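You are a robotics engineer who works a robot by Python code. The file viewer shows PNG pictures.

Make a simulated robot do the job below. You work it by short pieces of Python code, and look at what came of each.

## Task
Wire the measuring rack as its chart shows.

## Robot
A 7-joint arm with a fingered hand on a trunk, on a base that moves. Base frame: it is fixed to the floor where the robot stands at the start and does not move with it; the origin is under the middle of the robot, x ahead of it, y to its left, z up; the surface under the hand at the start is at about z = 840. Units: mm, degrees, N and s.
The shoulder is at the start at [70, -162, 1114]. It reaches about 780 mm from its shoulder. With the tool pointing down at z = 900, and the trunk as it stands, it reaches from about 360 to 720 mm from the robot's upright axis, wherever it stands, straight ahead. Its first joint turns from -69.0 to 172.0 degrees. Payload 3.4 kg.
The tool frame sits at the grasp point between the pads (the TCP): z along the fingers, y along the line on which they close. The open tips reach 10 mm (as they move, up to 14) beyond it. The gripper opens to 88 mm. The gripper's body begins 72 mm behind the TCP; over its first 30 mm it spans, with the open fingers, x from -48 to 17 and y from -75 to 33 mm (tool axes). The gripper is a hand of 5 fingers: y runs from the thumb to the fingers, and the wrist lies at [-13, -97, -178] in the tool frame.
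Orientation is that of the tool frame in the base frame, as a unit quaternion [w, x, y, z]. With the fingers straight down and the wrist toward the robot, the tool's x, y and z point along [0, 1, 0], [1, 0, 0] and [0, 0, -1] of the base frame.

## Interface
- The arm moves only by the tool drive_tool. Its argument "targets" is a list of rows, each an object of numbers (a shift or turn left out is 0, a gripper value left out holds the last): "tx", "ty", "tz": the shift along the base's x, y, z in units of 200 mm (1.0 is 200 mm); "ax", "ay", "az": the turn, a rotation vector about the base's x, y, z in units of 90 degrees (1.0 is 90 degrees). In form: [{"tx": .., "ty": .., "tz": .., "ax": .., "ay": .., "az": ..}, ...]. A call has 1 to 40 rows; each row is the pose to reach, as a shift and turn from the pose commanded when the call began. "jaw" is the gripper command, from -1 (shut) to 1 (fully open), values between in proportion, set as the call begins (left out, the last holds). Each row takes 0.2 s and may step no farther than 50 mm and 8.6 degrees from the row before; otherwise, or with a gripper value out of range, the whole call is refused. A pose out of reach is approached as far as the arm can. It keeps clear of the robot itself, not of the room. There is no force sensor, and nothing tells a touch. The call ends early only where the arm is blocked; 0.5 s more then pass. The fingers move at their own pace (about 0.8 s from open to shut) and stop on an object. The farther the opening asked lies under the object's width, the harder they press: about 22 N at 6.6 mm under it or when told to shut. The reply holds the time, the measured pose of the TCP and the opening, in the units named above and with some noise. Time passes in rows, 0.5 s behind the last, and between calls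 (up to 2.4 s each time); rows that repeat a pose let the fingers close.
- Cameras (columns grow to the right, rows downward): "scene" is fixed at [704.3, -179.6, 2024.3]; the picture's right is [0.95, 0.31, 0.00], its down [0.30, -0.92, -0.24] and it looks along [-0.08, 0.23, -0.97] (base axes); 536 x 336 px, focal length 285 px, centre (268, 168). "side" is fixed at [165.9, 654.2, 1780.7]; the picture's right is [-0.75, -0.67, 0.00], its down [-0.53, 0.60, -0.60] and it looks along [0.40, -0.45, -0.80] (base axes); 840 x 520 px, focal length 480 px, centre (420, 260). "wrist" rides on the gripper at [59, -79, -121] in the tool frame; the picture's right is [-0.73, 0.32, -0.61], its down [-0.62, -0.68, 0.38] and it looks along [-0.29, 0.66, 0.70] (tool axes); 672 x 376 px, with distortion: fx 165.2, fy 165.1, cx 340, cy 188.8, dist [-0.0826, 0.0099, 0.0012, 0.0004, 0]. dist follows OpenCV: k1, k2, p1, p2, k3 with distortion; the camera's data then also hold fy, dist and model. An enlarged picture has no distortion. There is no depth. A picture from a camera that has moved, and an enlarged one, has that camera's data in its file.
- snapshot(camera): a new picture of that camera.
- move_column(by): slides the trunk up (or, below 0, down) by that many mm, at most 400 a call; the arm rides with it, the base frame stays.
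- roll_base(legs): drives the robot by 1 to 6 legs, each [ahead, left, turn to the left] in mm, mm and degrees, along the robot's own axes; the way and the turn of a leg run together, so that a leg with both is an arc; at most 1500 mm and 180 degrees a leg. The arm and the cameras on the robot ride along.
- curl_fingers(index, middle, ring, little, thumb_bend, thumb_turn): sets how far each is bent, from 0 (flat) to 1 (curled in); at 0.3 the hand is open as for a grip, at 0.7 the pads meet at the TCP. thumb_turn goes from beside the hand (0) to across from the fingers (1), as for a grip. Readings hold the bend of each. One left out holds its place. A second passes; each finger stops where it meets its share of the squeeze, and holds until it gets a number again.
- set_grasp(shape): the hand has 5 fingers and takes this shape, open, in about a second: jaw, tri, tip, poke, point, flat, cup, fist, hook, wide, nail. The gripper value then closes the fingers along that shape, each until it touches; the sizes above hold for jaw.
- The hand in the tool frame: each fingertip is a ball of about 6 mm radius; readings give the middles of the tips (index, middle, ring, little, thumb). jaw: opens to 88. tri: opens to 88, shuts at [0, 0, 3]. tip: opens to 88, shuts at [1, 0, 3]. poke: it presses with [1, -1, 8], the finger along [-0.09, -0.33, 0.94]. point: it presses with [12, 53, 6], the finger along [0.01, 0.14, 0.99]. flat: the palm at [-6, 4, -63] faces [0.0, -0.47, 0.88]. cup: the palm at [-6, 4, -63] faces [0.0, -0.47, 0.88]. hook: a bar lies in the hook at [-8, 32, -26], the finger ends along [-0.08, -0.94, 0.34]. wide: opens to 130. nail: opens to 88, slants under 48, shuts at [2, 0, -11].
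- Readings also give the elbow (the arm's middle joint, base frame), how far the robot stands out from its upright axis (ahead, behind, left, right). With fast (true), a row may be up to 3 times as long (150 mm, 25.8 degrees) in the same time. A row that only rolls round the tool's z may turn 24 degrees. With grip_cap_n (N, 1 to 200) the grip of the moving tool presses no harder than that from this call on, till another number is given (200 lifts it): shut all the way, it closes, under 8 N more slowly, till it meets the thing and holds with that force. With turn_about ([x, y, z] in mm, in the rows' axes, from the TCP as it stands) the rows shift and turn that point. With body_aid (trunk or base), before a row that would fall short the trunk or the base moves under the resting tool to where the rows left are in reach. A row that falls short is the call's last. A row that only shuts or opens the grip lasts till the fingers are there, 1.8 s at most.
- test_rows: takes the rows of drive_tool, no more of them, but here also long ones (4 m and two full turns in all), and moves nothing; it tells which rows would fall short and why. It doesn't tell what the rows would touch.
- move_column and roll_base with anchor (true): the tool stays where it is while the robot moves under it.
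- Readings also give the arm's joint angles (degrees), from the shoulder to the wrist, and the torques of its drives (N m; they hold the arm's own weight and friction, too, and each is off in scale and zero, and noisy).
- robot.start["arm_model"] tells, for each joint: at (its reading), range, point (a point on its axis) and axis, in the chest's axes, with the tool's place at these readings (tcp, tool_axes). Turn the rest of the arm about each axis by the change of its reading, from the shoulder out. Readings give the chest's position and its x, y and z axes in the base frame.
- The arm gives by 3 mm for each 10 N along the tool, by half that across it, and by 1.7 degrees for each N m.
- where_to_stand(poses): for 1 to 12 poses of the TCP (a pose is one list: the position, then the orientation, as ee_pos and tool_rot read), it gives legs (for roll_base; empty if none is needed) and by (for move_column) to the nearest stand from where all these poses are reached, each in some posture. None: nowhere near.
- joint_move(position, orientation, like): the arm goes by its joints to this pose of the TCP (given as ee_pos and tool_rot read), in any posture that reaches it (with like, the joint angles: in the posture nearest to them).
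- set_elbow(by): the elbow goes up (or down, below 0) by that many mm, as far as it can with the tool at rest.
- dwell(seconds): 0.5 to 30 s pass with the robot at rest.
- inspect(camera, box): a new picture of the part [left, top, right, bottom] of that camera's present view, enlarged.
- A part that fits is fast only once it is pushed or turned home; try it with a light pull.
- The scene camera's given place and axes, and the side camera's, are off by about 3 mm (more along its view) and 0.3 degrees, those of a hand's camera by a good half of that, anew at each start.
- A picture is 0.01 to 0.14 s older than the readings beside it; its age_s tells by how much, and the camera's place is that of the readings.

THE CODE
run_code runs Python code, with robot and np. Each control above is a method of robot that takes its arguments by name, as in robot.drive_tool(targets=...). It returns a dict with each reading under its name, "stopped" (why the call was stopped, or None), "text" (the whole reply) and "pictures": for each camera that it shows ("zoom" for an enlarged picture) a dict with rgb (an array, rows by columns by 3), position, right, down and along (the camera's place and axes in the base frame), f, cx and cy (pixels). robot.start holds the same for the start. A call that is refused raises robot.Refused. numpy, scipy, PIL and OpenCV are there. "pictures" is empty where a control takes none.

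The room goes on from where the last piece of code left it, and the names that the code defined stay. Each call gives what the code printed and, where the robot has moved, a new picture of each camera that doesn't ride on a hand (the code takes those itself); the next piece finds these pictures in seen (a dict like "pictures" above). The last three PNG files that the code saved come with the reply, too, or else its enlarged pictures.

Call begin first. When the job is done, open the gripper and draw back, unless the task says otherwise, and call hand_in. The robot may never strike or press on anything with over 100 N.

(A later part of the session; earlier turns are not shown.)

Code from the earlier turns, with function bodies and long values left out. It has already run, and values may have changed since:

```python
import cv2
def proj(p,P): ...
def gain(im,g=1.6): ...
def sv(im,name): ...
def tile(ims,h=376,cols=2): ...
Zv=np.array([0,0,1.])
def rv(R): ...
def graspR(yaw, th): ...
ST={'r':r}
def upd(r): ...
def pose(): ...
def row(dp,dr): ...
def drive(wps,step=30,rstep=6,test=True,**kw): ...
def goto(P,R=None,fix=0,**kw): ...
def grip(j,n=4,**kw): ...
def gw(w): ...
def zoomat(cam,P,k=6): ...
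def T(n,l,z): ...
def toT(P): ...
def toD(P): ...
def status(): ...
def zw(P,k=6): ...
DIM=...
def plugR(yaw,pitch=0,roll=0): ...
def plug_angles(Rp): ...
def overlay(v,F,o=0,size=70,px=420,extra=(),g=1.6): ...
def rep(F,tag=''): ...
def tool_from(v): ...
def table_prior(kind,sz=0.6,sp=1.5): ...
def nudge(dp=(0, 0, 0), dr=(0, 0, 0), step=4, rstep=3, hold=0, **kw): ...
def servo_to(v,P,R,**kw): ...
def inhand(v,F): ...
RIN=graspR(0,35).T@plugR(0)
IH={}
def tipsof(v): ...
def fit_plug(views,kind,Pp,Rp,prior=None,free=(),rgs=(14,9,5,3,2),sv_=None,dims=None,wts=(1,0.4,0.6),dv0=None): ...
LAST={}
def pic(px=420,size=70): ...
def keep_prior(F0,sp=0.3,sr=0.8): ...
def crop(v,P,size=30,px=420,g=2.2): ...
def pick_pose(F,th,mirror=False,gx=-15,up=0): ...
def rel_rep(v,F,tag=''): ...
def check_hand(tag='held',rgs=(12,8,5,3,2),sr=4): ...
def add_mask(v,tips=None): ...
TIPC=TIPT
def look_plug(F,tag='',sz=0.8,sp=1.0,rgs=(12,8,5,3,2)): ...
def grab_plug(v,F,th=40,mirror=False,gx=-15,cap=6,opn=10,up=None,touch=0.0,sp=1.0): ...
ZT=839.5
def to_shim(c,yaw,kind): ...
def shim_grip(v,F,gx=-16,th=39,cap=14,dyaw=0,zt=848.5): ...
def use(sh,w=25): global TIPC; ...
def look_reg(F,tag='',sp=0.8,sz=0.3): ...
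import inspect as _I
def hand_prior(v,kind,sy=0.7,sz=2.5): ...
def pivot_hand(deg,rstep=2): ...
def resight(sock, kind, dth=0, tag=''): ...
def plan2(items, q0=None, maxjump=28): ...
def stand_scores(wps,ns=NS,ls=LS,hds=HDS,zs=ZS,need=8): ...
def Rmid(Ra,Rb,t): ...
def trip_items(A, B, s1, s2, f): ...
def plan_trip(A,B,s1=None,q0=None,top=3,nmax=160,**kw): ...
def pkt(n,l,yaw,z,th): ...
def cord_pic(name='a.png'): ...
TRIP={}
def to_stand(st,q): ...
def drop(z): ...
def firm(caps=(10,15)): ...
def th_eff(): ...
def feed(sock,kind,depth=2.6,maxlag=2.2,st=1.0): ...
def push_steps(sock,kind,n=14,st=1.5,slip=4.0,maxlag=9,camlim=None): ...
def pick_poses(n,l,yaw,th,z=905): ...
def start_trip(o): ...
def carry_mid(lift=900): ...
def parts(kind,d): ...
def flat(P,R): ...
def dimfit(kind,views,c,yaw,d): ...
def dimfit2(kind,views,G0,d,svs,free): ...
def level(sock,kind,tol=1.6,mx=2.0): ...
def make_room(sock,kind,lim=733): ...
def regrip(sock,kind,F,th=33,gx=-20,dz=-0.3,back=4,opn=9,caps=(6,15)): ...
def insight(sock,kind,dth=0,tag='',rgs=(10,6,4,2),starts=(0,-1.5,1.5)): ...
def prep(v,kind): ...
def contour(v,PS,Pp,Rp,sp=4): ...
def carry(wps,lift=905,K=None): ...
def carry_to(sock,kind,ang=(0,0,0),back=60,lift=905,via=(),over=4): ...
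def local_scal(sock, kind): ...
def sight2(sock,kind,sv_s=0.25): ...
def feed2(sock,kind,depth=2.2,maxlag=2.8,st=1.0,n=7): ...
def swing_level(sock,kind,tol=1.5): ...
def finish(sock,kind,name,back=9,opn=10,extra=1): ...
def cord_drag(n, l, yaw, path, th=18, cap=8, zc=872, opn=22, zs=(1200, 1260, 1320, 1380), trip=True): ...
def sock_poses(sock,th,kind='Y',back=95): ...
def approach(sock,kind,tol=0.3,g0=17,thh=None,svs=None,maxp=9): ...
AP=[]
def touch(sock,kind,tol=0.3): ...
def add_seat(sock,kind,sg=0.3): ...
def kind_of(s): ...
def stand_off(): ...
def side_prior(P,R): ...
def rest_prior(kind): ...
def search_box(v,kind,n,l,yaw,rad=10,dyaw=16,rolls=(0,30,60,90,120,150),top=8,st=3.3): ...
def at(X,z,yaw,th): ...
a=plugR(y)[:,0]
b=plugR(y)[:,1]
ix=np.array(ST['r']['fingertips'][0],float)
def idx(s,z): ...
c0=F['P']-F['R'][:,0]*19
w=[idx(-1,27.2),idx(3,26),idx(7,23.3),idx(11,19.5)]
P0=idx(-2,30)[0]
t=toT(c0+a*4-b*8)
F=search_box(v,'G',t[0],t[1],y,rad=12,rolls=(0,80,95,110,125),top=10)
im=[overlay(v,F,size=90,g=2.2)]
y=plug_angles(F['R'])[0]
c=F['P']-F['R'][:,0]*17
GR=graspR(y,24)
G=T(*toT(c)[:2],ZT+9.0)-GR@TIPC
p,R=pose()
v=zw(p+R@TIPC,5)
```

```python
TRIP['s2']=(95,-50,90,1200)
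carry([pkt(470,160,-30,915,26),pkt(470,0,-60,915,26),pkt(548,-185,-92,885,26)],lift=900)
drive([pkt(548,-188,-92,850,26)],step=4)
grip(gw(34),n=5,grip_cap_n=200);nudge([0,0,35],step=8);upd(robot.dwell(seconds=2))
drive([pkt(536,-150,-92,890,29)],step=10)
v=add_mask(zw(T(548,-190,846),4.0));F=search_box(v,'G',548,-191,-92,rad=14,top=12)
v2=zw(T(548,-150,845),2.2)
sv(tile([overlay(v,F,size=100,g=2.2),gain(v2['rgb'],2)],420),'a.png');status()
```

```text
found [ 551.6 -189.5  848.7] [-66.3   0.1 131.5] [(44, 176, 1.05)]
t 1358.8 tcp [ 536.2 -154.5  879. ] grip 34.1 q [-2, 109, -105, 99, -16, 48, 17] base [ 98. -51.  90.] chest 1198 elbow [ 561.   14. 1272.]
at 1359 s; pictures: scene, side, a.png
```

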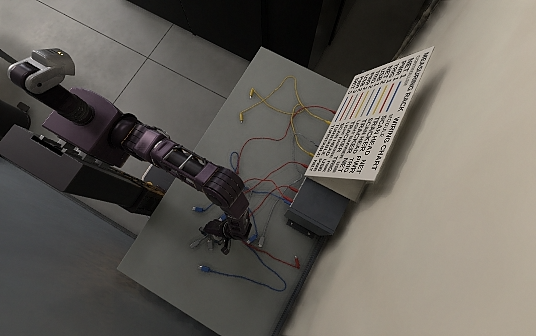

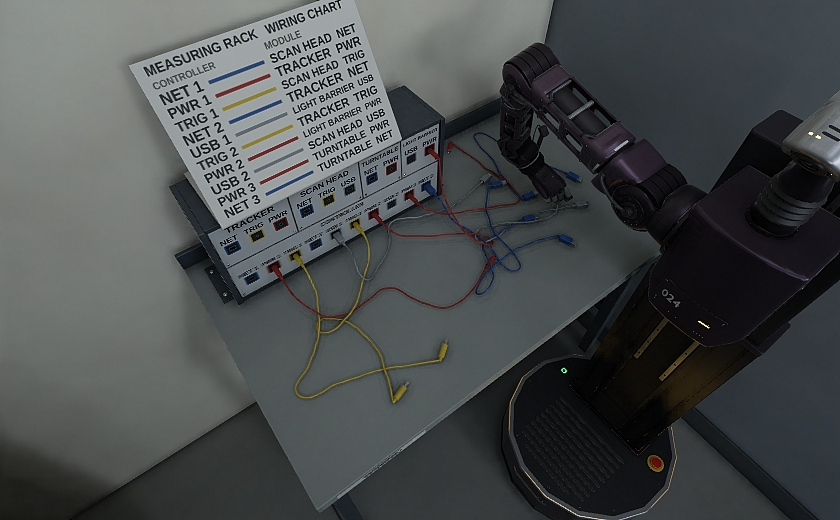

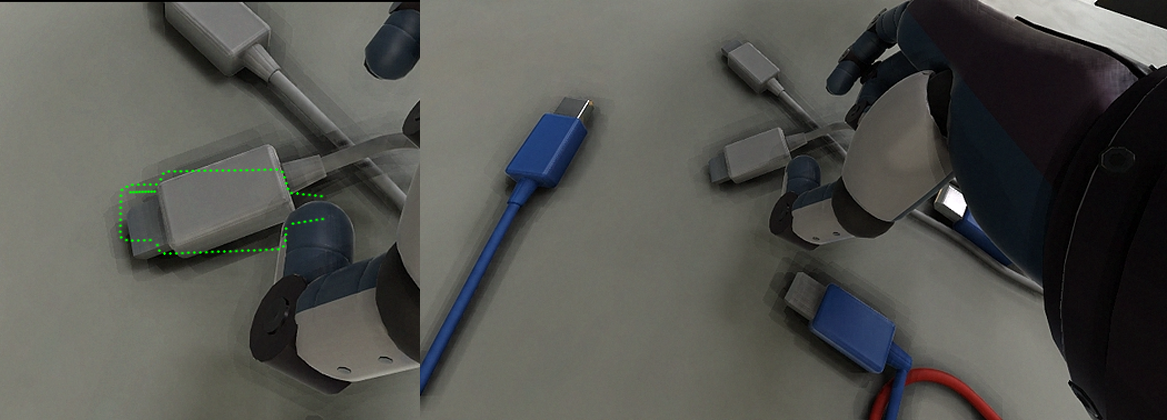

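```python
drive([pkt(500,-165,-50,888,29)],step=10)
v=add_mask(zw(T(540,-180,846),4.0));F=search_box(v,'G',540,-180,-48,rad=14,rolls=(0,20,160),top=12)
v2=zw(T(530,-150,845),2.0);im=gain(v2['rgb'],2).copy()
y=plug_angles(F['R'])[0];a=plugR(y)[:,0];b=plugR(y)[:,1];c=F['P']-a*20;c[2]=ZT+2
for X in [c+b*19,c+b*46,c-b*19,c-a*20-b*15,c-a*20-b*38,c-a*50-b*15,c-a*50-b*38]:
    u=proj(v2,X);cv2.drawMarker(im,(int(u[0]),int(u[1])),(255,0,255),cv2.MARKER_CROSS,9,1)
sv(tile([overlay(v,F,size=100,g=2.2),im],420),'a.png');status()
```

```text
found [ 550.9 -185.9  846.3] [-52.3 -14.4   1.3] [(150, 167, 0.23)]
t 1360.9 tcp [ 502.7 -167.5  877.8] grip 34.1 q [-39, 112, -75, 128, -95, 18, 71] base [ 98. -51.  90.] chest 1198 elbow [ 558.   81. 1264.]
at 1361 s; pictures: scene, side, a.png
```

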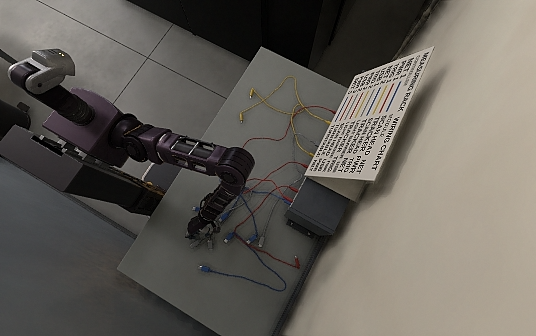

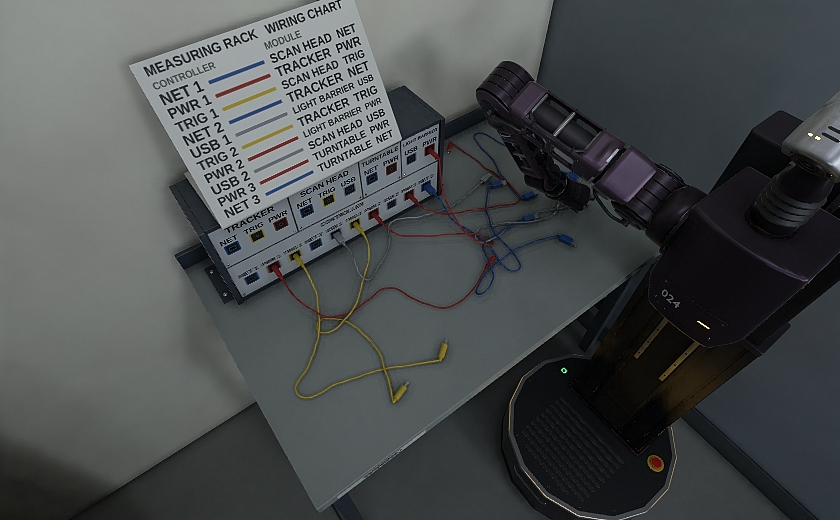

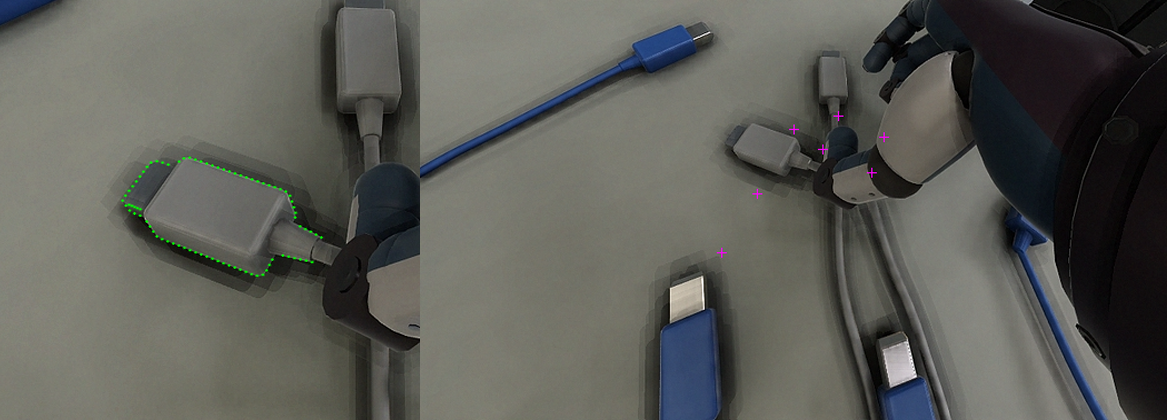

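```python
import inspect as _ins
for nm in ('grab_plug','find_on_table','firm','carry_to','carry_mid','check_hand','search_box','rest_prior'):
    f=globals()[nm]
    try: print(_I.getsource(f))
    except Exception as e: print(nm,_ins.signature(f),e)
print(TRIP['s2'], toT(F['P']).round(1)); status()
```

```text
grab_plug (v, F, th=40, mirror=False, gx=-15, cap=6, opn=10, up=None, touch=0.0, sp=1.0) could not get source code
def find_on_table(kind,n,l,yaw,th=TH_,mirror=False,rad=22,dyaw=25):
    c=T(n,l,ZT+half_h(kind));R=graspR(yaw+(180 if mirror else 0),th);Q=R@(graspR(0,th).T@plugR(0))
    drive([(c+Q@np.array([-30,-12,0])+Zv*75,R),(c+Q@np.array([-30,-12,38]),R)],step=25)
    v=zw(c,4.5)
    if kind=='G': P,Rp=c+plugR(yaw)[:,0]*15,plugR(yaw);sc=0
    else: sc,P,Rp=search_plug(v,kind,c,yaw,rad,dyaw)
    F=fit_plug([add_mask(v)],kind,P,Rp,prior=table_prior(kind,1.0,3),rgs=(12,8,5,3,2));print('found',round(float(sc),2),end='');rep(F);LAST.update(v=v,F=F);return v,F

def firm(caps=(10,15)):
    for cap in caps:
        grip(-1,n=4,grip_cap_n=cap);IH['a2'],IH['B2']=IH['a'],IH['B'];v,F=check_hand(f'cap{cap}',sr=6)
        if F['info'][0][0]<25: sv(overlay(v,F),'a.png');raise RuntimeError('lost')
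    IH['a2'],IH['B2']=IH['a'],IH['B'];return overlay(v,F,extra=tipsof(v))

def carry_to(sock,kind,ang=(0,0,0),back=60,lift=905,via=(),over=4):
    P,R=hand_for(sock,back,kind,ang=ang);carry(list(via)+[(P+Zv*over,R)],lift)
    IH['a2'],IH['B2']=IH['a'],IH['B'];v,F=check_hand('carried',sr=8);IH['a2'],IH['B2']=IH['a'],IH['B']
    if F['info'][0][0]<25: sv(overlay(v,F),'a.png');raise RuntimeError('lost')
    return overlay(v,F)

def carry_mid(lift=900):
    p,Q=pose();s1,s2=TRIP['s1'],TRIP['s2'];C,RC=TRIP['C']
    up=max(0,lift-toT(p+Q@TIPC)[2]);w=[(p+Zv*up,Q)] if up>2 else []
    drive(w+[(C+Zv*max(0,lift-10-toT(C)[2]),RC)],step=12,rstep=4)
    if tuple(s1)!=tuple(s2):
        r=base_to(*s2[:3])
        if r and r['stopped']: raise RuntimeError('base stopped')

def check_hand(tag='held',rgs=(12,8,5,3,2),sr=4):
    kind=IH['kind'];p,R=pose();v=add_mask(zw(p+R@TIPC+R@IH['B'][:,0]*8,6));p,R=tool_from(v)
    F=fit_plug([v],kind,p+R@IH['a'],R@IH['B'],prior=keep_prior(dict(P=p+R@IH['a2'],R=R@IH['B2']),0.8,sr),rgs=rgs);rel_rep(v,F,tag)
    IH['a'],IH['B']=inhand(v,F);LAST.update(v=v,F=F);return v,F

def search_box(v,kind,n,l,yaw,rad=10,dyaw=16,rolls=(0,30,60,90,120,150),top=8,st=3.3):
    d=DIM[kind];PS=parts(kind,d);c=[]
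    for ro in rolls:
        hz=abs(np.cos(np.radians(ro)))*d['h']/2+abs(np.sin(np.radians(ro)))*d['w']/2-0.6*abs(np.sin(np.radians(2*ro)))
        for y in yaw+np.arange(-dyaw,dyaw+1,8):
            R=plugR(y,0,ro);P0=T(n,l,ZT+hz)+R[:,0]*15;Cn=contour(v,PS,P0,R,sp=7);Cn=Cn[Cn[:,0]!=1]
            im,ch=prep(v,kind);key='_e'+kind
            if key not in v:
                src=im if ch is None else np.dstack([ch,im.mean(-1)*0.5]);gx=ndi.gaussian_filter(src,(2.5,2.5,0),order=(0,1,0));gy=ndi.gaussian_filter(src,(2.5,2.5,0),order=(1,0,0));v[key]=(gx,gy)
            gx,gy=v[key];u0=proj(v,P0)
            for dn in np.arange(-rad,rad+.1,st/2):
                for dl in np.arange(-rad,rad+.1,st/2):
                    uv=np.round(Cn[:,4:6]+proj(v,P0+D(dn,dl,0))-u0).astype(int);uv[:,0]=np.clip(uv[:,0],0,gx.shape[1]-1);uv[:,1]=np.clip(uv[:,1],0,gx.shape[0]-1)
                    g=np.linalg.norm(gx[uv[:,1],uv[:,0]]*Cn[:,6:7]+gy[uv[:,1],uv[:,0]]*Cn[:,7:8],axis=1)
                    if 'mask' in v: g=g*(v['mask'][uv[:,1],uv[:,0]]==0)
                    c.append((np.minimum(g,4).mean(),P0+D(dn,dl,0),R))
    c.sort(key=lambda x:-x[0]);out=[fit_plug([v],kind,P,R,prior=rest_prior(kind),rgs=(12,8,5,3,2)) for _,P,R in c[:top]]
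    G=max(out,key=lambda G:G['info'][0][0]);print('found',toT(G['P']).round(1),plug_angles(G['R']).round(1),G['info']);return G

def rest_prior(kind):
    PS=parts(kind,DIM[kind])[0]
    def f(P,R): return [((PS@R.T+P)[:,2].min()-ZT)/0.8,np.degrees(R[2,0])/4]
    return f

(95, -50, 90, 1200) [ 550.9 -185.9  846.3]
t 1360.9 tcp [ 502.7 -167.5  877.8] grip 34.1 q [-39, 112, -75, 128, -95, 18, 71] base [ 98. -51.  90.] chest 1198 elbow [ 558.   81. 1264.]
at 1361 s; pictures: none, as the robot has not moved
```

```python
import dis,io
s=io.StringIO();dis.dis(grab_plug,file=s)
# compact
out=[]
for ins in dis.get_instructions(grab_plug):
    if ins.opname in('RESUME','PUSH_NULL','CACHE','NOP'): continue
    a=ins.argrepr if ins.argrepr else ''
    out.append({'LOAD_FAST':'','LOAD_CONST':'','LOAD_GLOBAL':'','LOAD_DEREF':''}.get(ins.opname,ins.opname[:9].lower()+':')+a.replace(' + NULL',''))
print(' '.join(out))
v=add_mask(zw(F['P']-F['R'][:,0]*15,4.5));F=fit_plug([v],'G',F['P'],F['R'],prior=keep_prior(F,2,6),rgs=(8,5,3,2));rep(F)
sv(tile([overlay(v,F),gain(robot.snapshot(camera='wrist')['pictures']['wrist']['rgb'],1.6)]),'a.png')
```

```text
F 'kind' binary_su: store_fas:kind grip gw wide kind call: opn binary_op:+ call: 200 ('grip_cap_n',) call_kw: pop_top: up pop_jump_:to L1 max 0 7.3 half_h kind call: binary_op:- call: store_fas:up pick_pose load_fast:F, th load_fast:mirror, gx up call: unpack_se: store_fas:G, GR tool_from v call: unpack_se: store_fas:p, R path_rows G Zv 22 binary_op:* binary_op:+ GR build_tup: G Zv 12 binary_op:* binary_op:+ GR build_tup: G Zv 8 binary_op:* binary_op:+ GR build_tup: G Zv 4 binary_op:* binary_op:+ GR build_tup: build_lis: load_fast:p, R 15 5 call: get_iter: load_fast:x load_fast:y swap: build_lis: swap: get_iter: for_iter:to L3 unpack_se: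 store_fas:x store_fas:y row load_fast:x, p binary_op:- rv y R load_attr:T binary_op:@ call: call: list_appe: jump_back:to L2 end_for: pop_top: store_fas:rows store_fas:x store_fas:y upd robot load_attr:drive_tool|self rows ('targets',) call_kw: call: pop_top: look_plug F 'over' sp ('sp',) call_kw: unpack_se: store_fas:v, F LAST 'rel' binary_su: store_fas:d F 'info' binary_su: 0 binary_su: 0 binary_su: 40 compare_o:bool(<) pop_jump_:to L4 abs d 1 binary_su: call: 4.0 compare_o:bool(>) pop_jump_:to L5 sv overlay load_fast:v, F call: 'a.png' call: pop_top: RuntimeError 'plug not seen well' call: raise_var: F 'info' binary_su: 0 binary_su: 0 binary_su: store_fas:n0 F store_fas:F1 pick_pose load_fast:F, th load_fast:mirror, gx up call: unpack_se: store_fas:G, GR servo_to load_fast:v, G Zv touch binary_op:* binary_op:- GR 2 ('step',) call_kw: pop_top: look_plug F 'at' sp (10, 6, 4, 2) ('sp', 'rgs') call_kw: unpack_se: store_fas:v, F LAST 'rel' binary_su: store_fas:d F 'info' binary_su: 0 binary_su: 0 binary_su: 0.6 n0 binary_op:* compare_o:bool(<) pop_jump_:to L6 print 'poor fit, kept the last' call: pop_top: F1 store_fas:F jump_forw:to L8 abs d 1 binary_su: call: 1.2 compare_o:bool(>) pop_jump_:to L7 d 2 binary_su: unary_neg: up 0.9 binary_op:+ compare_o:bool(>) pop_jump_:to L8 pick_pose load_fast:F, th load_fast:mirror, gx up call: unpack_se: store_fas:G, GR tool_from v call: unpack_se: store_fas:p, R load_fast:G, p binary_op:- store_fas:e max e 2 binary_su: -1.2 call: e 2 store_sub: nudge e 2 ('step',) call_kw: pop_top: grip -1 7 min cap 6 call: ('n', 'grip_cap_n') call_kw: pop_top: cap 6 compare_o:bool(>) pop_jump_:to L9 grip -1 4 cap ('n', 'grip_cap_n') call_kw: pop_top: look_plug F 'shut' max sp 1.5 call: ('sp',) call_kw: unpack_se: store_fas:v, F IH load_attr:clear|self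 call: pop_top: inhand load_fast:v, F call: unpack_se: IH 'a' store_sub: IH 'B' store_sub: IH 'a' binary_su: IH 'B' binary_su: swap: IH 'a2' store_sub: IH 'B2' store_sub: kind IH 'kind' store_sub: overlay load_fast:v, F tipsof v call: ('extra',) call_kw: store_fas:im nudge build_lis: (0, 0, 10) list_exte: 3 ('step',) call_kw: pop_top: check_hand call: unpack_se: store_fas:v, F F 'info' binary_su: 0 binary_su: 0 binary_su: 25 compare_o:bool(<) pop_jump_:to L10 ST 'r' binary_su: 'grip_width' binary_su: 1 compare_o:bool(<) pop_jump_:to L11 sv overlay load_fast:v, F call: 'a.png' call: pop_top: RuntimeError 'not held' call: raise_var: im overlay load_fast:v, F tipsof v call: ('extra',) call_kw: build_lis: return_va: swap: pop_top: swap: store_fas:y store_fas:x reraise:
 [ 550.84 -185.6   846.79] [-52.9 -15.8   0.2] [(151, 164, 0.13)]
at 1361 s; pictures: a.png
```

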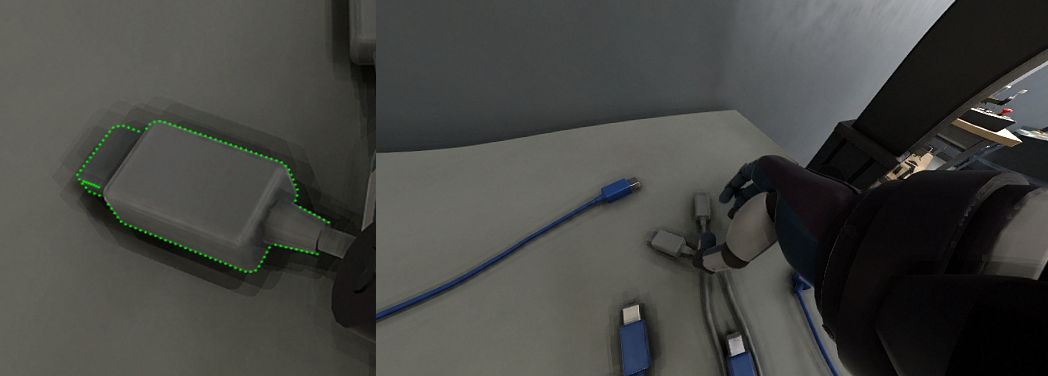

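```python
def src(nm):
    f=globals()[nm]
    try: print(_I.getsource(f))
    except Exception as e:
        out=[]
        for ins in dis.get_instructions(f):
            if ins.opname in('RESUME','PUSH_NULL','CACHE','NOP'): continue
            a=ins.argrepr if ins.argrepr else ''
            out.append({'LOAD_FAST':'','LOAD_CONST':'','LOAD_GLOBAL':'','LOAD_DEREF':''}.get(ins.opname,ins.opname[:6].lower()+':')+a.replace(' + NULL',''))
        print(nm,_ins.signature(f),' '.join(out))
for nm in ('pick_pose','look_plug','table_prior','keep_prior','rel_rep','graspR','servo_to','hand_for','plugR','plug_angles'): src(nm)
print(TIPC,RIN.round(3),DIM)
```

```text
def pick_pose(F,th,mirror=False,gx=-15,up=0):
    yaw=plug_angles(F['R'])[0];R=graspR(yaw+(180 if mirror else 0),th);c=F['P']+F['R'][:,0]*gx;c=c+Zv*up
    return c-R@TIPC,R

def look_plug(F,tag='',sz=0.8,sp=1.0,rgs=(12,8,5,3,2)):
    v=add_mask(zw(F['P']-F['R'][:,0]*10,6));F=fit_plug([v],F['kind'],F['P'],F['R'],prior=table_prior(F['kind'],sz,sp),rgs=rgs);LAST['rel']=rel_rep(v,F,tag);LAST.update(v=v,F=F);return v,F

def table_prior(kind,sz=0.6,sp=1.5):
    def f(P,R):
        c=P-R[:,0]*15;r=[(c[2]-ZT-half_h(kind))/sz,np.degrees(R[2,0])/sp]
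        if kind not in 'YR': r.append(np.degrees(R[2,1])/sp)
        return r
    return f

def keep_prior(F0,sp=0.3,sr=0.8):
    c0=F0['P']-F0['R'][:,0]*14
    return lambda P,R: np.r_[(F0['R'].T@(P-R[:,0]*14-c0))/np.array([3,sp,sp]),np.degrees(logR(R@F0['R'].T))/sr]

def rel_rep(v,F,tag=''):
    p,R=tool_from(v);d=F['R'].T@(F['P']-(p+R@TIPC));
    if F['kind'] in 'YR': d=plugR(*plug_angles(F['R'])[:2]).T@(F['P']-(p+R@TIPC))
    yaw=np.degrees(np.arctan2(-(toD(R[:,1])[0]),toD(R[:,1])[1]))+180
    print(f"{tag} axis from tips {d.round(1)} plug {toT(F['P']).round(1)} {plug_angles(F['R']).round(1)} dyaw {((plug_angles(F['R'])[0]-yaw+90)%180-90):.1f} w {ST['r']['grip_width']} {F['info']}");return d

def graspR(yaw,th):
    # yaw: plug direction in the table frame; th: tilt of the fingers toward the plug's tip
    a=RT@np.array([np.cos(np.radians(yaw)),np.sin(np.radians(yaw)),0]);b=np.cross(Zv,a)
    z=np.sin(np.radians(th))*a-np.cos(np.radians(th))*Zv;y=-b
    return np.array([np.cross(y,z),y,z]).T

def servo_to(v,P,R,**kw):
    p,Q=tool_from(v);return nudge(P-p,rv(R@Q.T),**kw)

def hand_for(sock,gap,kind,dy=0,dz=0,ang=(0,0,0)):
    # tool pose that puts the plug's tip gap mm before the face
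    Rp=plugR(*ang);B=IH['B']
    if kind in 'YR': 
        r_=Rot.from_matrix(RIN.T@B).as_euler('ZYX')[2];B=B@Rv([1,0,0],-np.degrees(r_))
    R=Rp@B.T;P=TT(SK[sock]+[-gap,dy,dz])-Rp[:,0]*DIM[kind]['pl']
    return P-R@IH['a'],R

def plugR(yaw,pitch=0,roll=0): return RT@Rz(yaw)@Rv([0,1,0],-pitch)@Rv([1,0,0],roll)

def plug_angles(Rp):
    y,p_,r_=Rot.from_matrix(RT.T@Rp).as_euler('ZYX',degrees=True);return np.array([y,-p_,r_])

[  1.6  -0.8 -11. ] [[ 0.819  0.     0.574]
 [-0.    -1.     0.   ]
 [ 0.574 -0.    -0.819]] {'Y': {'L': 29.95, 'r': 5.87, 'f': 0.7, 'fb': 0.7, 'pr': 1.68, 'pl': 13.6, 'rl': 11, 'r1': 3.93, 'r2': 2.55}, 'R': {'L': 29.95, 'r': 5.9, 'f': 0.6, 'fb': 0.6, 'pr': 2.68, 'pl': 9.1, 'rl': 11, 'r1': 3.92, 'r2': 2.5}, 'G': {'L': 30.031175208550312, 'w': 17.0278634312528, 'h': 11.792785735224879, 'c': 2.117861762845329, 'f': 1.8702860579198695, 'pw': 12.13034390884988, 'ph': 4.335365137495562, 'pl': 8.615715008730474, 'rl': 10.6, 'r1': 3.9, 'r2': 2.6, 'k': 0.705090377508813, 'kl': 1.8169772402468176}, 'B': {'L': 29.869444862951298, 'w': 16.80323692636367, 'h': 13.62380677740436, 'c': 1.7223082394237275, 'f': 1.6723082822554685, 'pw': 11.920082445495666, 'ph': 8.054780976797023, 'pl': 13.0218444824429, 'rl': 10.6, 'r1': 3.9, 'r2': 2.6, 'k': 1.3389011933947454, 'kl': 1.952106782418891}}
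at 1361 s; pictures: none, as the robot has not moved
```

```python
TP0=table_prior
def tilt_prior(pitch):
    def tp(kind,sz=0.6,sp=1.5):
        PS=parts(kind,DIM[kind])[0]
        def f(P,R): return [((PS@R.T+P)[:,2].min()-ZT)/sz,(np.degrees(np.arcsin(R[2,0]))-pitch)/5,np.degrees(R[2,1])/max(sp,3)]
        return f
    return tp
table_prior=tilt_prior(-15)
try:
    F=fit_plug([v],'G',F['P'],F['R'],prior=table_prior('G',0.8,3),rgs=(8,5,3,2));rep(F)
    print(robot.test_rows(targets=[row(*(lambda G,GR,p,R:(G-p,rv(GR@R.T)))(*pick_pose(F,21,False,-20,0.6),*pose()))])['text'][:300])
    ims=grab_plug(v,F,th=21,gx=-20,cap=5,opn=7,up=0.6,sp=3)
finally: table_prior=TP0
ims.append(firm((14,)));sv(tile(ims),'a.png');print(th_eff());status()
```

```text
[ 550.82 -185.77  846.41] [-52.6 -15.2   0.9] [(151, 167, 0.14)]
every row is in reach
fingertips at the last pose, as now bent (base frame): [[469.0, -277.0, 852.0], [484.0, -249.0, 877.0], [480.0, -234.0, 877.0], [476.0, -223.0, 879.0], [511.0, -256.0, 852.0]]
over axis from tips [21.   0.1 -4.8] plug [ 552.2 -185.4  846.1] [-52.1 -14.2   0.9] dyaw 0.4 w 24.2 [(119, 170, 0.24)]
at axis from tips [19.6  2.4  0. ] plug [ 551.7 -185.   846.5] [-54.  -14.7  -7. ] dyaw -1.9 w 24.2 [(46, 169, 0.89)]
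poor fit, kept the last
shut axis from tips [18.5  0.2 -4.8] plug [ 550.6 -185.2  846.7] [-51.2  -0.9   2.6] dyaw 0.8 w 14.0 [(90, 168, 0.19)]
held axis from tips [18.1  0.1 -4.9] plug [ 552.  -184.4  854.6] [-48.4  -1.    3.9] dyaw 3.6 w 13.9 [(83, 167, 0.14)]
cap14 axis from tips [18.4  0.2 -5.4] plug [ 552.3 -184.7  854.1] [-49.2  -1.1   3.3] dyaw 2.8 w 12.0 [(86, 167, 0.12)]
22.30255805390759
t 1369.2 tcp [ 539.6 -174.3  850.3] grip 12.0 q [-20, 107, -92, 112, -54, 21, 20] base [ 98. -51.  90.] chest 1198 elbow [ 562.   41. 1259.]
at 1369 s; pictures: scene, side, a.png
```

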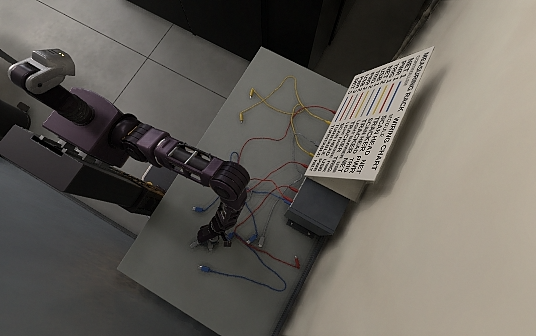

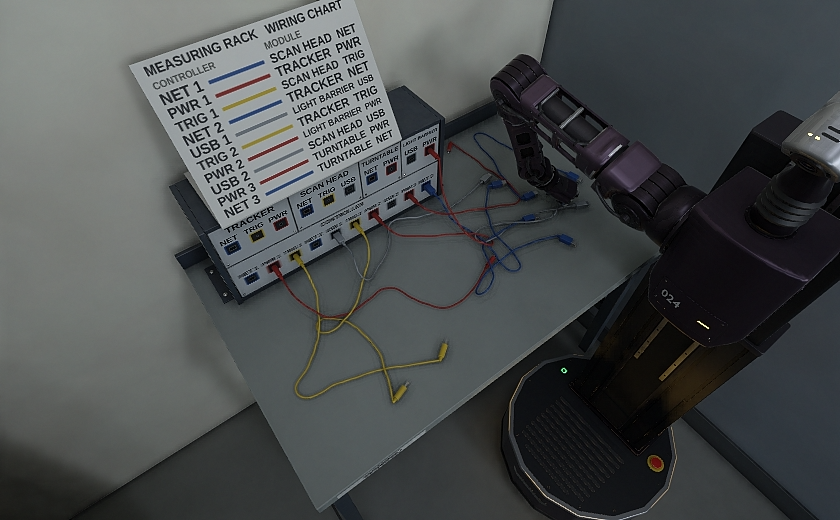

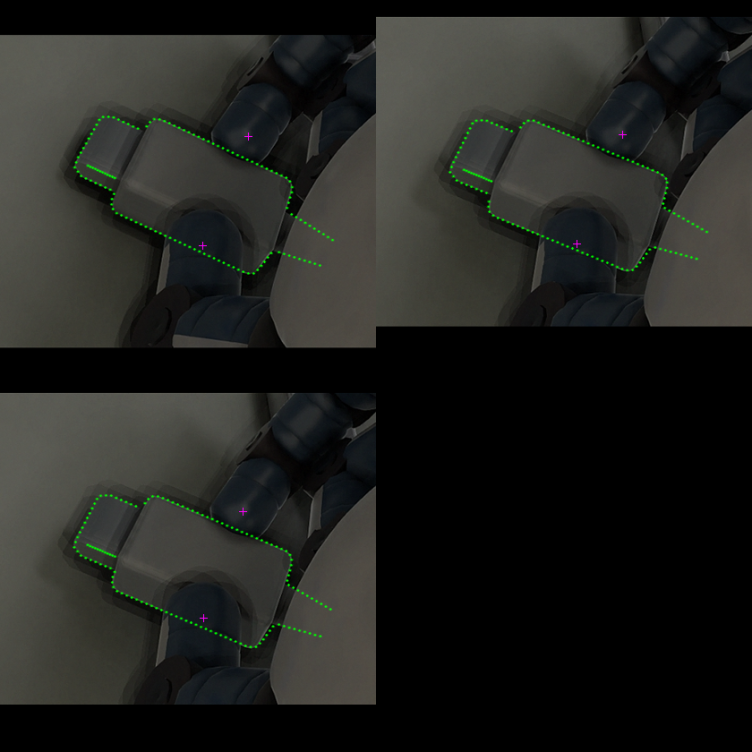

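```python
F=LAST['F'];z=toT(F['P'])[2]
nudge([0,0,846.0-z],step=2);grip(gw(23),n=4,grip_cap_n=200)
p,R=pose();F=dict(F);F['P']=F['P']+Zv*(846-z)
v,F=look_plug(F,'open',sp=5);ims=[overlay(v,F,extra=tipsof(v))]
G,GR=pick_pose(F,27,False,-20,0.8);print(toD(G-tool_from(v)[0]).round(1))
sv(tile(ims+pic()),'a.png')
```

```text
open axis from tips [16.6 -0.3 -3.5] plug [ 551.2 -183.2  846.5] [-47.7  -8.    3.8] dyaw 4.3 w 23.1 [(84, 169, 0.21)]
[-1.6  2.1 -1.9]
at 1372 s; pictures: scene, side, a.png
```

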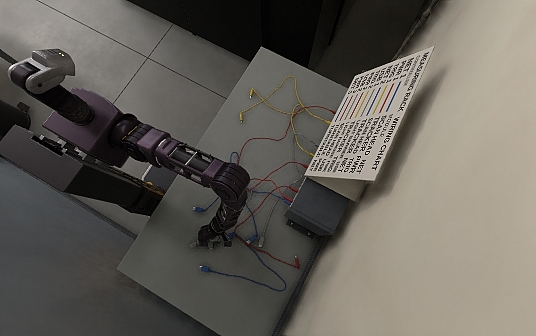

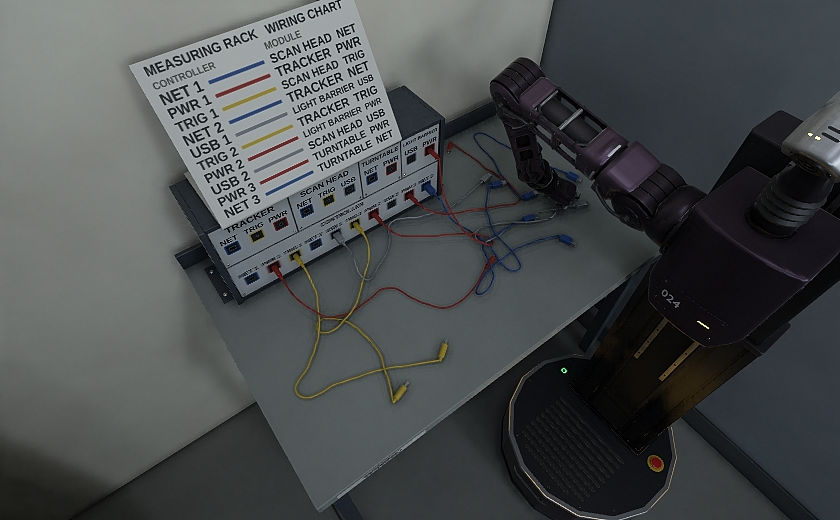

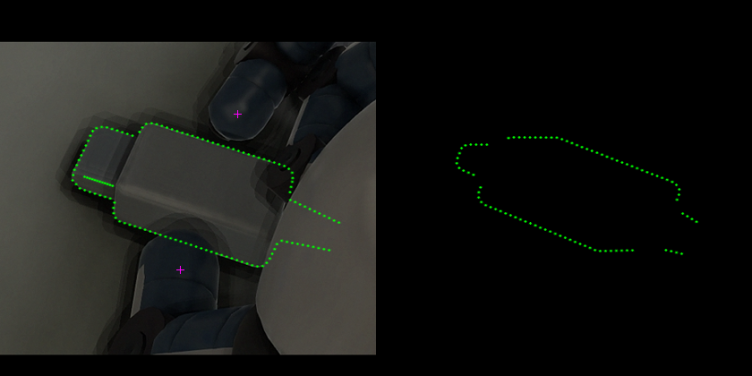

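```python
F2=dict(F);F2['R']=plugR(-48.5);F2['P']=T(*toT(F['P'])[:2],845.4)
G,GR=pick_pose(F2,28,False,-19.5,1.2);servo_to(v,G,GR,step=2,rstep=2)
v,F=look_plug(F2,'at',sp=5);p,R=tool_from(v);print(toT(p+R@TIPC).round(1))
sv(tile([overlay(v,F,extra=tipsof(v))]),'a.png')
```

```text
at axis from tips [19.2 -0.3 -4.8] plug [ 550.7 -180.8  847.6] [-39.9  13.7   5.4] dyaw 8.5 w 23.1 [(57, 160, 0.39)]
[ 535.4 -168.2  847.7]
at 1374 s; pictures: scene, side, a.png
```

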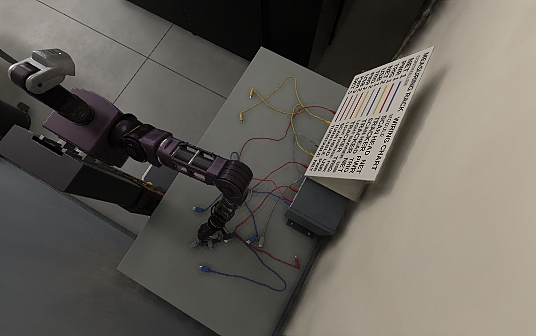

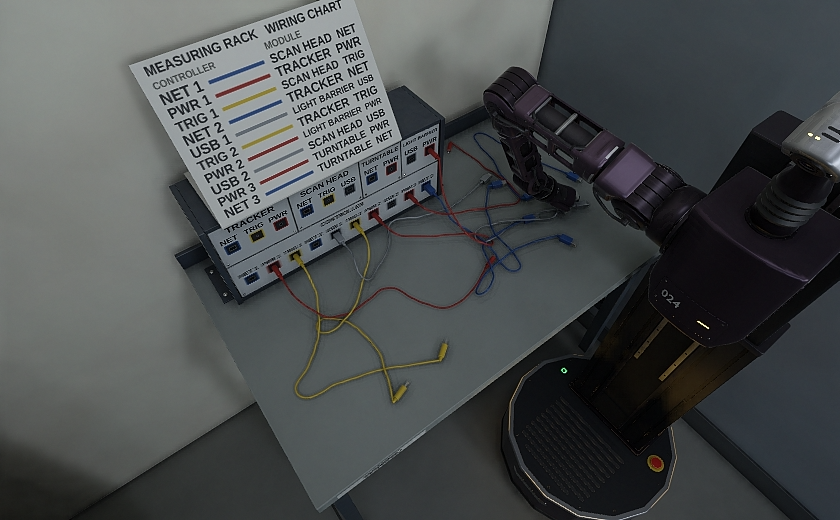

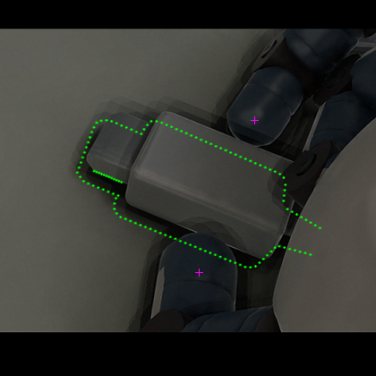

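```python
res=[]
for pit in (-10,0,12,24):
  for ro in (-15,0,15):
    for y in (-52,-42):
      R0=plugR(y,pit,ro);c=T(540,-170.5,845.6+abs(np.sin(np.radians(pit)))*14+abs(ro)*0.1)
      G=fit_plug([v],'G',c+R0[:,0]*15,R0,prior=lambda P,R:[((parts('G',DIM['G'])[0]@R.T+P)[:,2].min()-ZT)/1.5],rgs=(14,10,6,3,2));res.append(G)
res.sort(key=lambda G:-G['info'][0][0])
for G in res[:4]: rel_rep(v,G)
F=res[0]
w=zw(F['P']-F['R'][:,0]*25,3.5)
sv(tile([overlay(v,F,extra=tipsof(v)),gain(w['rgb'],2.5)]),'a.png')
```

```text
axis from tips [18.8 -0.2 -0.3] plug [ 547.7 -182.5  846.9] [-49.   -1.5   3.6] dyaw -0.6 w 23.1 [(100, 169, 0.24)]
 axis from tips [18.8 -0.2 -0.3] plug [ 547.7 -182.5  846.9] [-49.   -1.5   3.6] dyaw -0.6 w 23.1 [(100, 169, 0.24)]
 axis from tips [18.8 -0.2 -0.3] plug [ 547.7 -182.5  846.9] [-49.   -1.5   3.6] dyaw -0.6 w 23.1 [(100, 169, 0.24)]
 axis from tips [18.8 -0.2 -0.3] plug [ 547.7 -182.5  846.9] [-49.   -1.5   3.6] dyaw -0.6 w 23.1 [(100, 169, 0.24)]
at 1374 s; pictures: a.png
```

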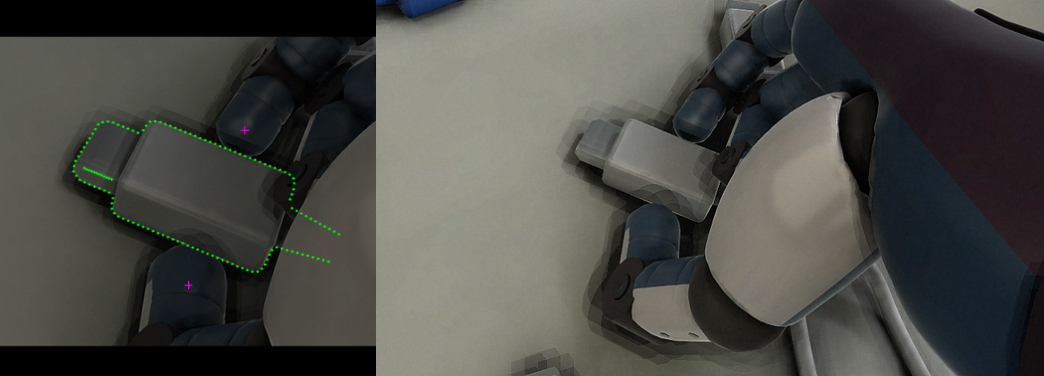

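```python
def close_on(F,cap=5,sp=3):
    kind=F['kind'];grip(-1,n=7,grip_cap_n=cap)
    v,F=look_plug(F,'shut',sp=sp);IH.clear();IH['a'],IH['B']=inhand(v,F);IH['a2'],IH['B2']=IH['a'],IH['B'];IH['kind']=kind
    im=[overlay(v,F,extra=tipsof(v))];nudge([0,0,10],step=3);v,F=check_hand()
    if F['info'][0][0]<25 or ST['r']['grip_width']<1: sv(overlay(v,F),'a.png');raise RuntimeError('not held')
    return im+[overlay(v,F,extra=tipsof(v))]
ims=close_on(F);ims.append(firm((14,)));sv(tile(ims),'a.png');print(th_eff());status()
```

```text
shut axis from tips [19.4  0.7 -0.5] plug [ 548.8 -182.4  846.5] [-47.9  -1.    2.6] dyaw 0.5 w 12.6 [(94, 169, 0.33)]
held axis from tips [19.4  0.9 -0.3] plug [ 551.5 -181.3  856.2] [-47.9  -2.6   3. ] dyaw 0.5 w 12.5 [(94, 169, 0.4)]
cap14 axis from tips [20.3 -0.1 -0.1] plug [ 554.3 -179.4  859.2] [-35.3   5.5   5. ] dyaw 13.1 w 10.1 [(42, 165, 0.76)]
22.458762134001827
t 1378.3 tcp [ 539.4 -172.1  846. ] grip 10.1 q [-33, 106, -78, 116, -80, 22, 51] base [ 98. -51.  90.] chest 1198 elbow [ 567.   59. 1241.]
at 1378 s; pictures: scene, side, a.png
```

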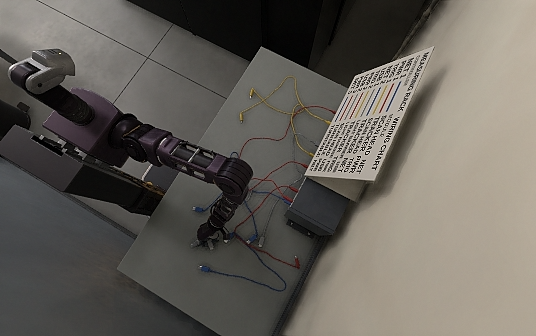

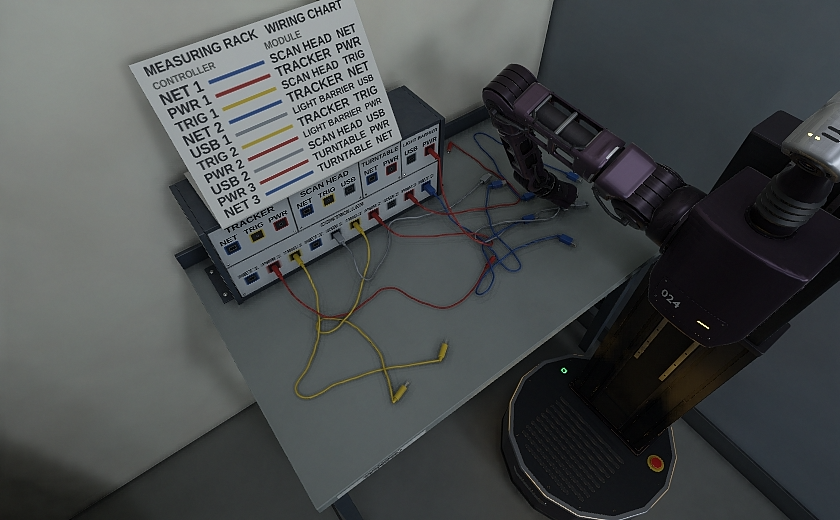

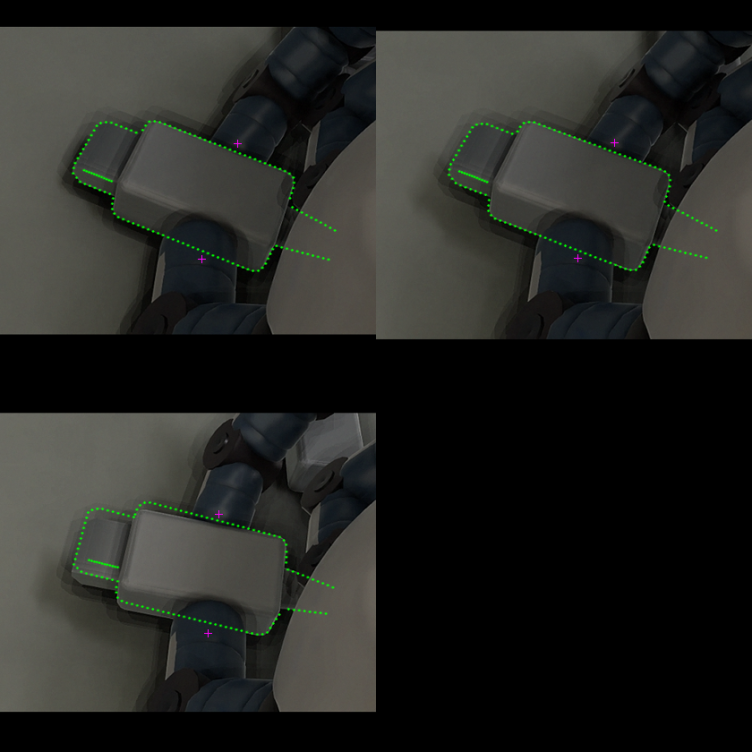

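```python
IH['a2'],IH['B2']=IH['a'],IH['B'];v,F=check_hand('again',sr=12)
IH['a2'],IH['B2']=IH['a'],IH['B'];v,F=check_hand('again',sr=12)
p,R=pose();w=zw(p+R@TIPC,2.6)
print(ST['r']['text'][-900:])
sv(tile([overlay(v,F,extra=tipsof(v)),gain(w['rgb'],2.2),gain(zoomat('side',p+R@TIPC,6)['rgb'],2)]),'a.png')
```

```text
again axis from tips [19.1  1.5 -0.4] plug [ 552.  -180.3  855.1] [-46.3  -5.8   3.1] dyaw 2.1 w 10.1 [(89, 169, 0.32)]
again axis from tips [19.1  1.1 -0.9] plug [ 551.9 -180.4  854.9] [-45.7  -5.    3.6] dyaw 2.7 w 10.1 [(90, 169, 0.34)]
t: 1378.3
ee_pos: [491.1, -267.7, 846.0]
tool_rot: [0.118, 0.841, -0.486, 0.208]
grip_width: 10.1
shape: nail
bend: [0.73, 1.0, 1.0, 1.0, 0.5, 1.0]
fingertips: [[8.6, 9.7, -10.1], [-7.5, -1.4, -49.4], [-20.9, -3.7, -54.8], [-31.6, -5.3, -59.4], [1.6, -14.0, -11.4]]
joint angles: [-33.0, 106.2, -77.6, 116.0, -80.4, 21.6, 51.4]
joint torques: [-0.59, 10.86, -1.65, 1.26, -0.04, 0.55, 0.08]
elbow: [564.6, -47.1, 1241.2]
joints allow a turn about the tool's z of: [110.0, -80.0]
trunk travel left (down, up): [-685.0, 255.0]
robot x, y, heading: [83.3, -60.1, 78.5]
stands out: [261.0, 261.0, 261.0, 528.0]
chest position: [86.8, -61.1, 1197.8]
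chest axes: [[0.1994, 0.9799, 0.0006], [-0.9799, 0.1994, 0.0025], [0.0024, -0.0011, 1.0]]
at 1379 s; pictures: a.png
```

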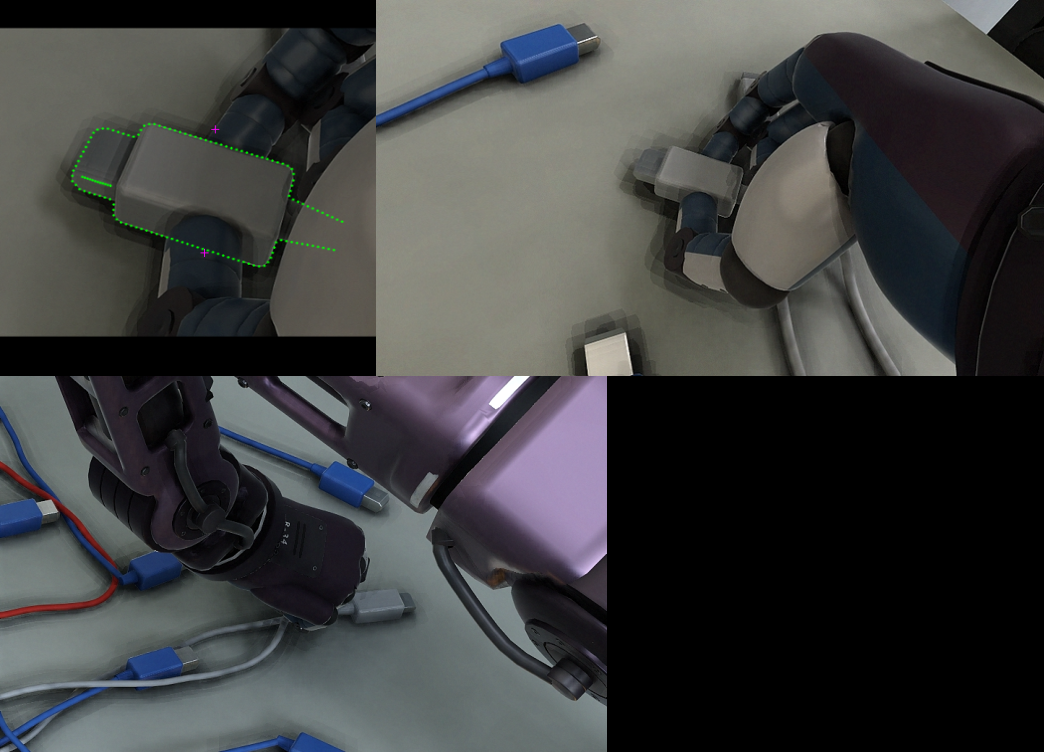

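```python
for k in range(3):
    r=robot.dwell(seconds=0.6);upd(r);print(r['fingertips'][0],r['fingertips'][4],r['grip_width'])
    IH['a2'],IH['B2']=IH['a'],IH['B'];v,F=check_hand('steady',sr=8)
sv(overlay(v,F,extra=tipsof(v)),'a.png')
```

```text
[3.2, 9.9, -10.3] [0.7, -13.8, -11.5] 9.7
steady axis from tips [19.1  1.4 -0.5] plug [ 552.  -180.4  855.1] [-46.2  -5.5   3. ] dyaw 2.2 w 9.7 [(89, 169, 0.39)]
[3.2, 9.9, -10.3] [0.7, -13.8, -11.5] 9.7
steady axis from tips [19.1  1.4 -0.4] plug [ 552.  -180.3  855.1] [-46.2  -5.6   3.1] dyaw 2.2 w 9.7 [(86, 169, 0.37)]
[3.2, 9.9, -10.3] [0.7, -13.8, -11.5] 9.7
steady axis from tips [19.1  1.4 -0.5] plug [ 552.  -180.4  855.1] [-46.1  -5.4   3.1] dyaw 2.3 w 9.7 [(88, 169, 0.39)]
at 1381 s; pictures: scene, side, a.png
```

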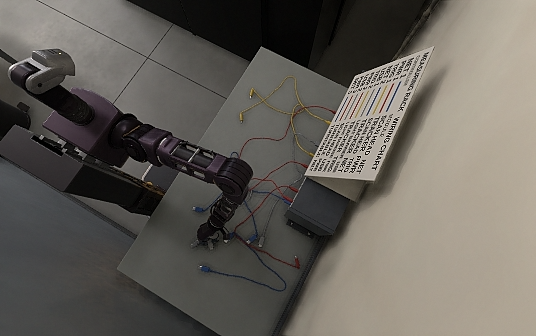

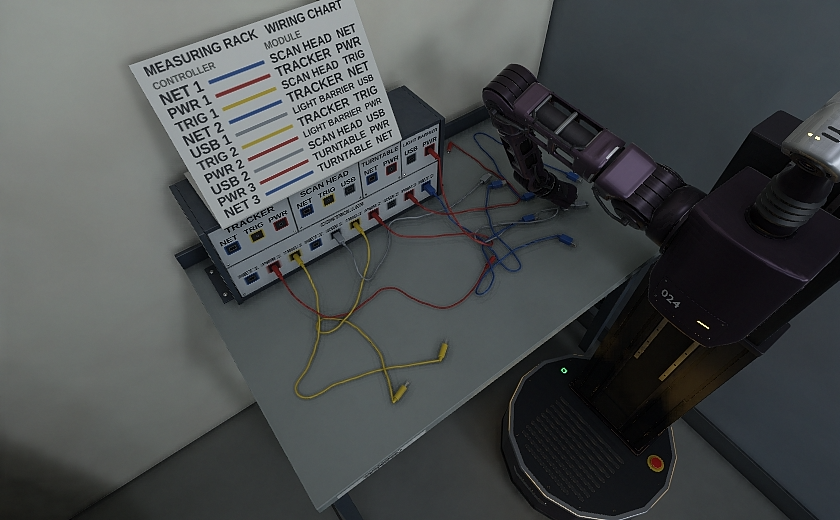

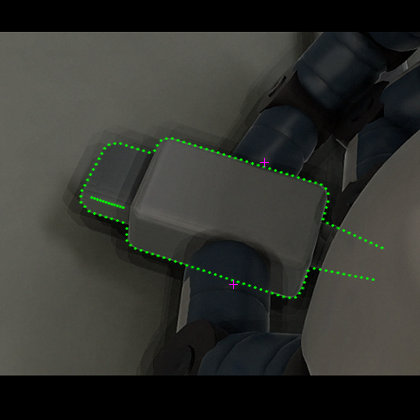

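```python
TRIP['s2']=(40,120,90,1200);th=28
im=carry_to('USB2','G',via=[pkt(470,0,-55,915,th),pkt(465,170,-25,920,th),pkt(560,235,-5,920,th)],back=60)
print(th_eff());status();sv(tile([im]+pic()),'a.png')
```

```text
carried axis from tips [19.9  0.3 -2.1] plug [680.3 226.  902.7] [-2.6  2.4  1.1] dyaw -0.4 w 9.5 [(81, 169, 0.33)]
31.071661807833465
t 1397.5 tcp [663.7 225.1 894. ] grip 9.5 q [-43, 119, -42, 99, -91, 50, 30] base [ 41. 119.  91.] chest 1198 elbow [ 481.  297. 1280.]
at 1397 s; pictures: scene, side, a.png
```

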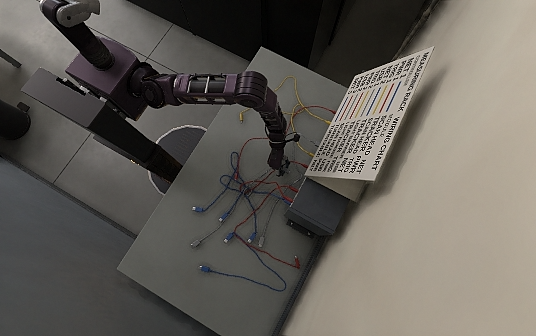

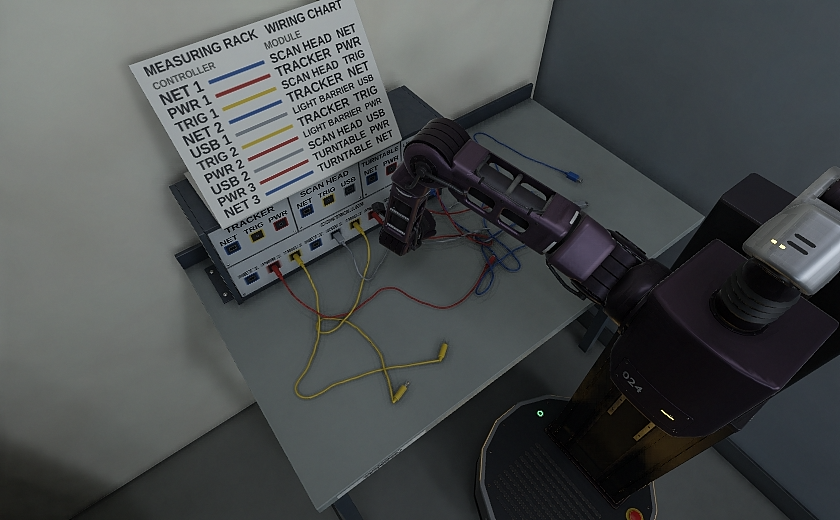

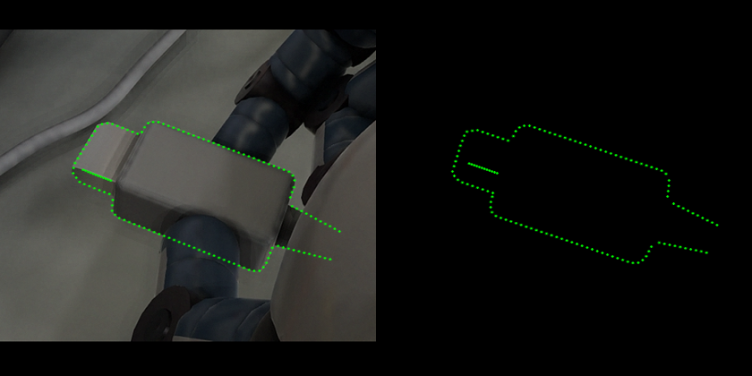

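```python
sock,kind='USB2','G'
approach(sock,kind,thh=29,tol=0.25,maxp=2)
sv(tile(AP+pic(px=400)),'a.png')
```

```text
tip [-16.94   0.13   0.22] ang [ 3.7  1.  -1.9] | hand [19.6  1.4 -0.4] w 9.5 | reg (19, 0.16) fit [(93, 169, 0.23), (57, 125, 0.5)] ds [-0.2 -0.3 -0. ]
tip [-17.13   0.78  -0.57] ang [ 0.4 -0.1  0.1] | hand [19.5  1.5 -0.5] w 9.5 | reg (18, 0.31) fit [(92, 168, 0.23), (51, 116, 0.32)] ds [-0.6 -0.1 -0.1]
 tip [-3.54  0.05  0.21] ang [ 0.1 -0.3  0.1] | hand [19.5  1.5 -0.5] [3.7 5.  1.6] w 9.5 | reg (11, 0.22) fit [(87, 168, 0.28)]
cam n 717.4 th_eff 30.0
at 1401 s; pictures: scene, side, a.png
```

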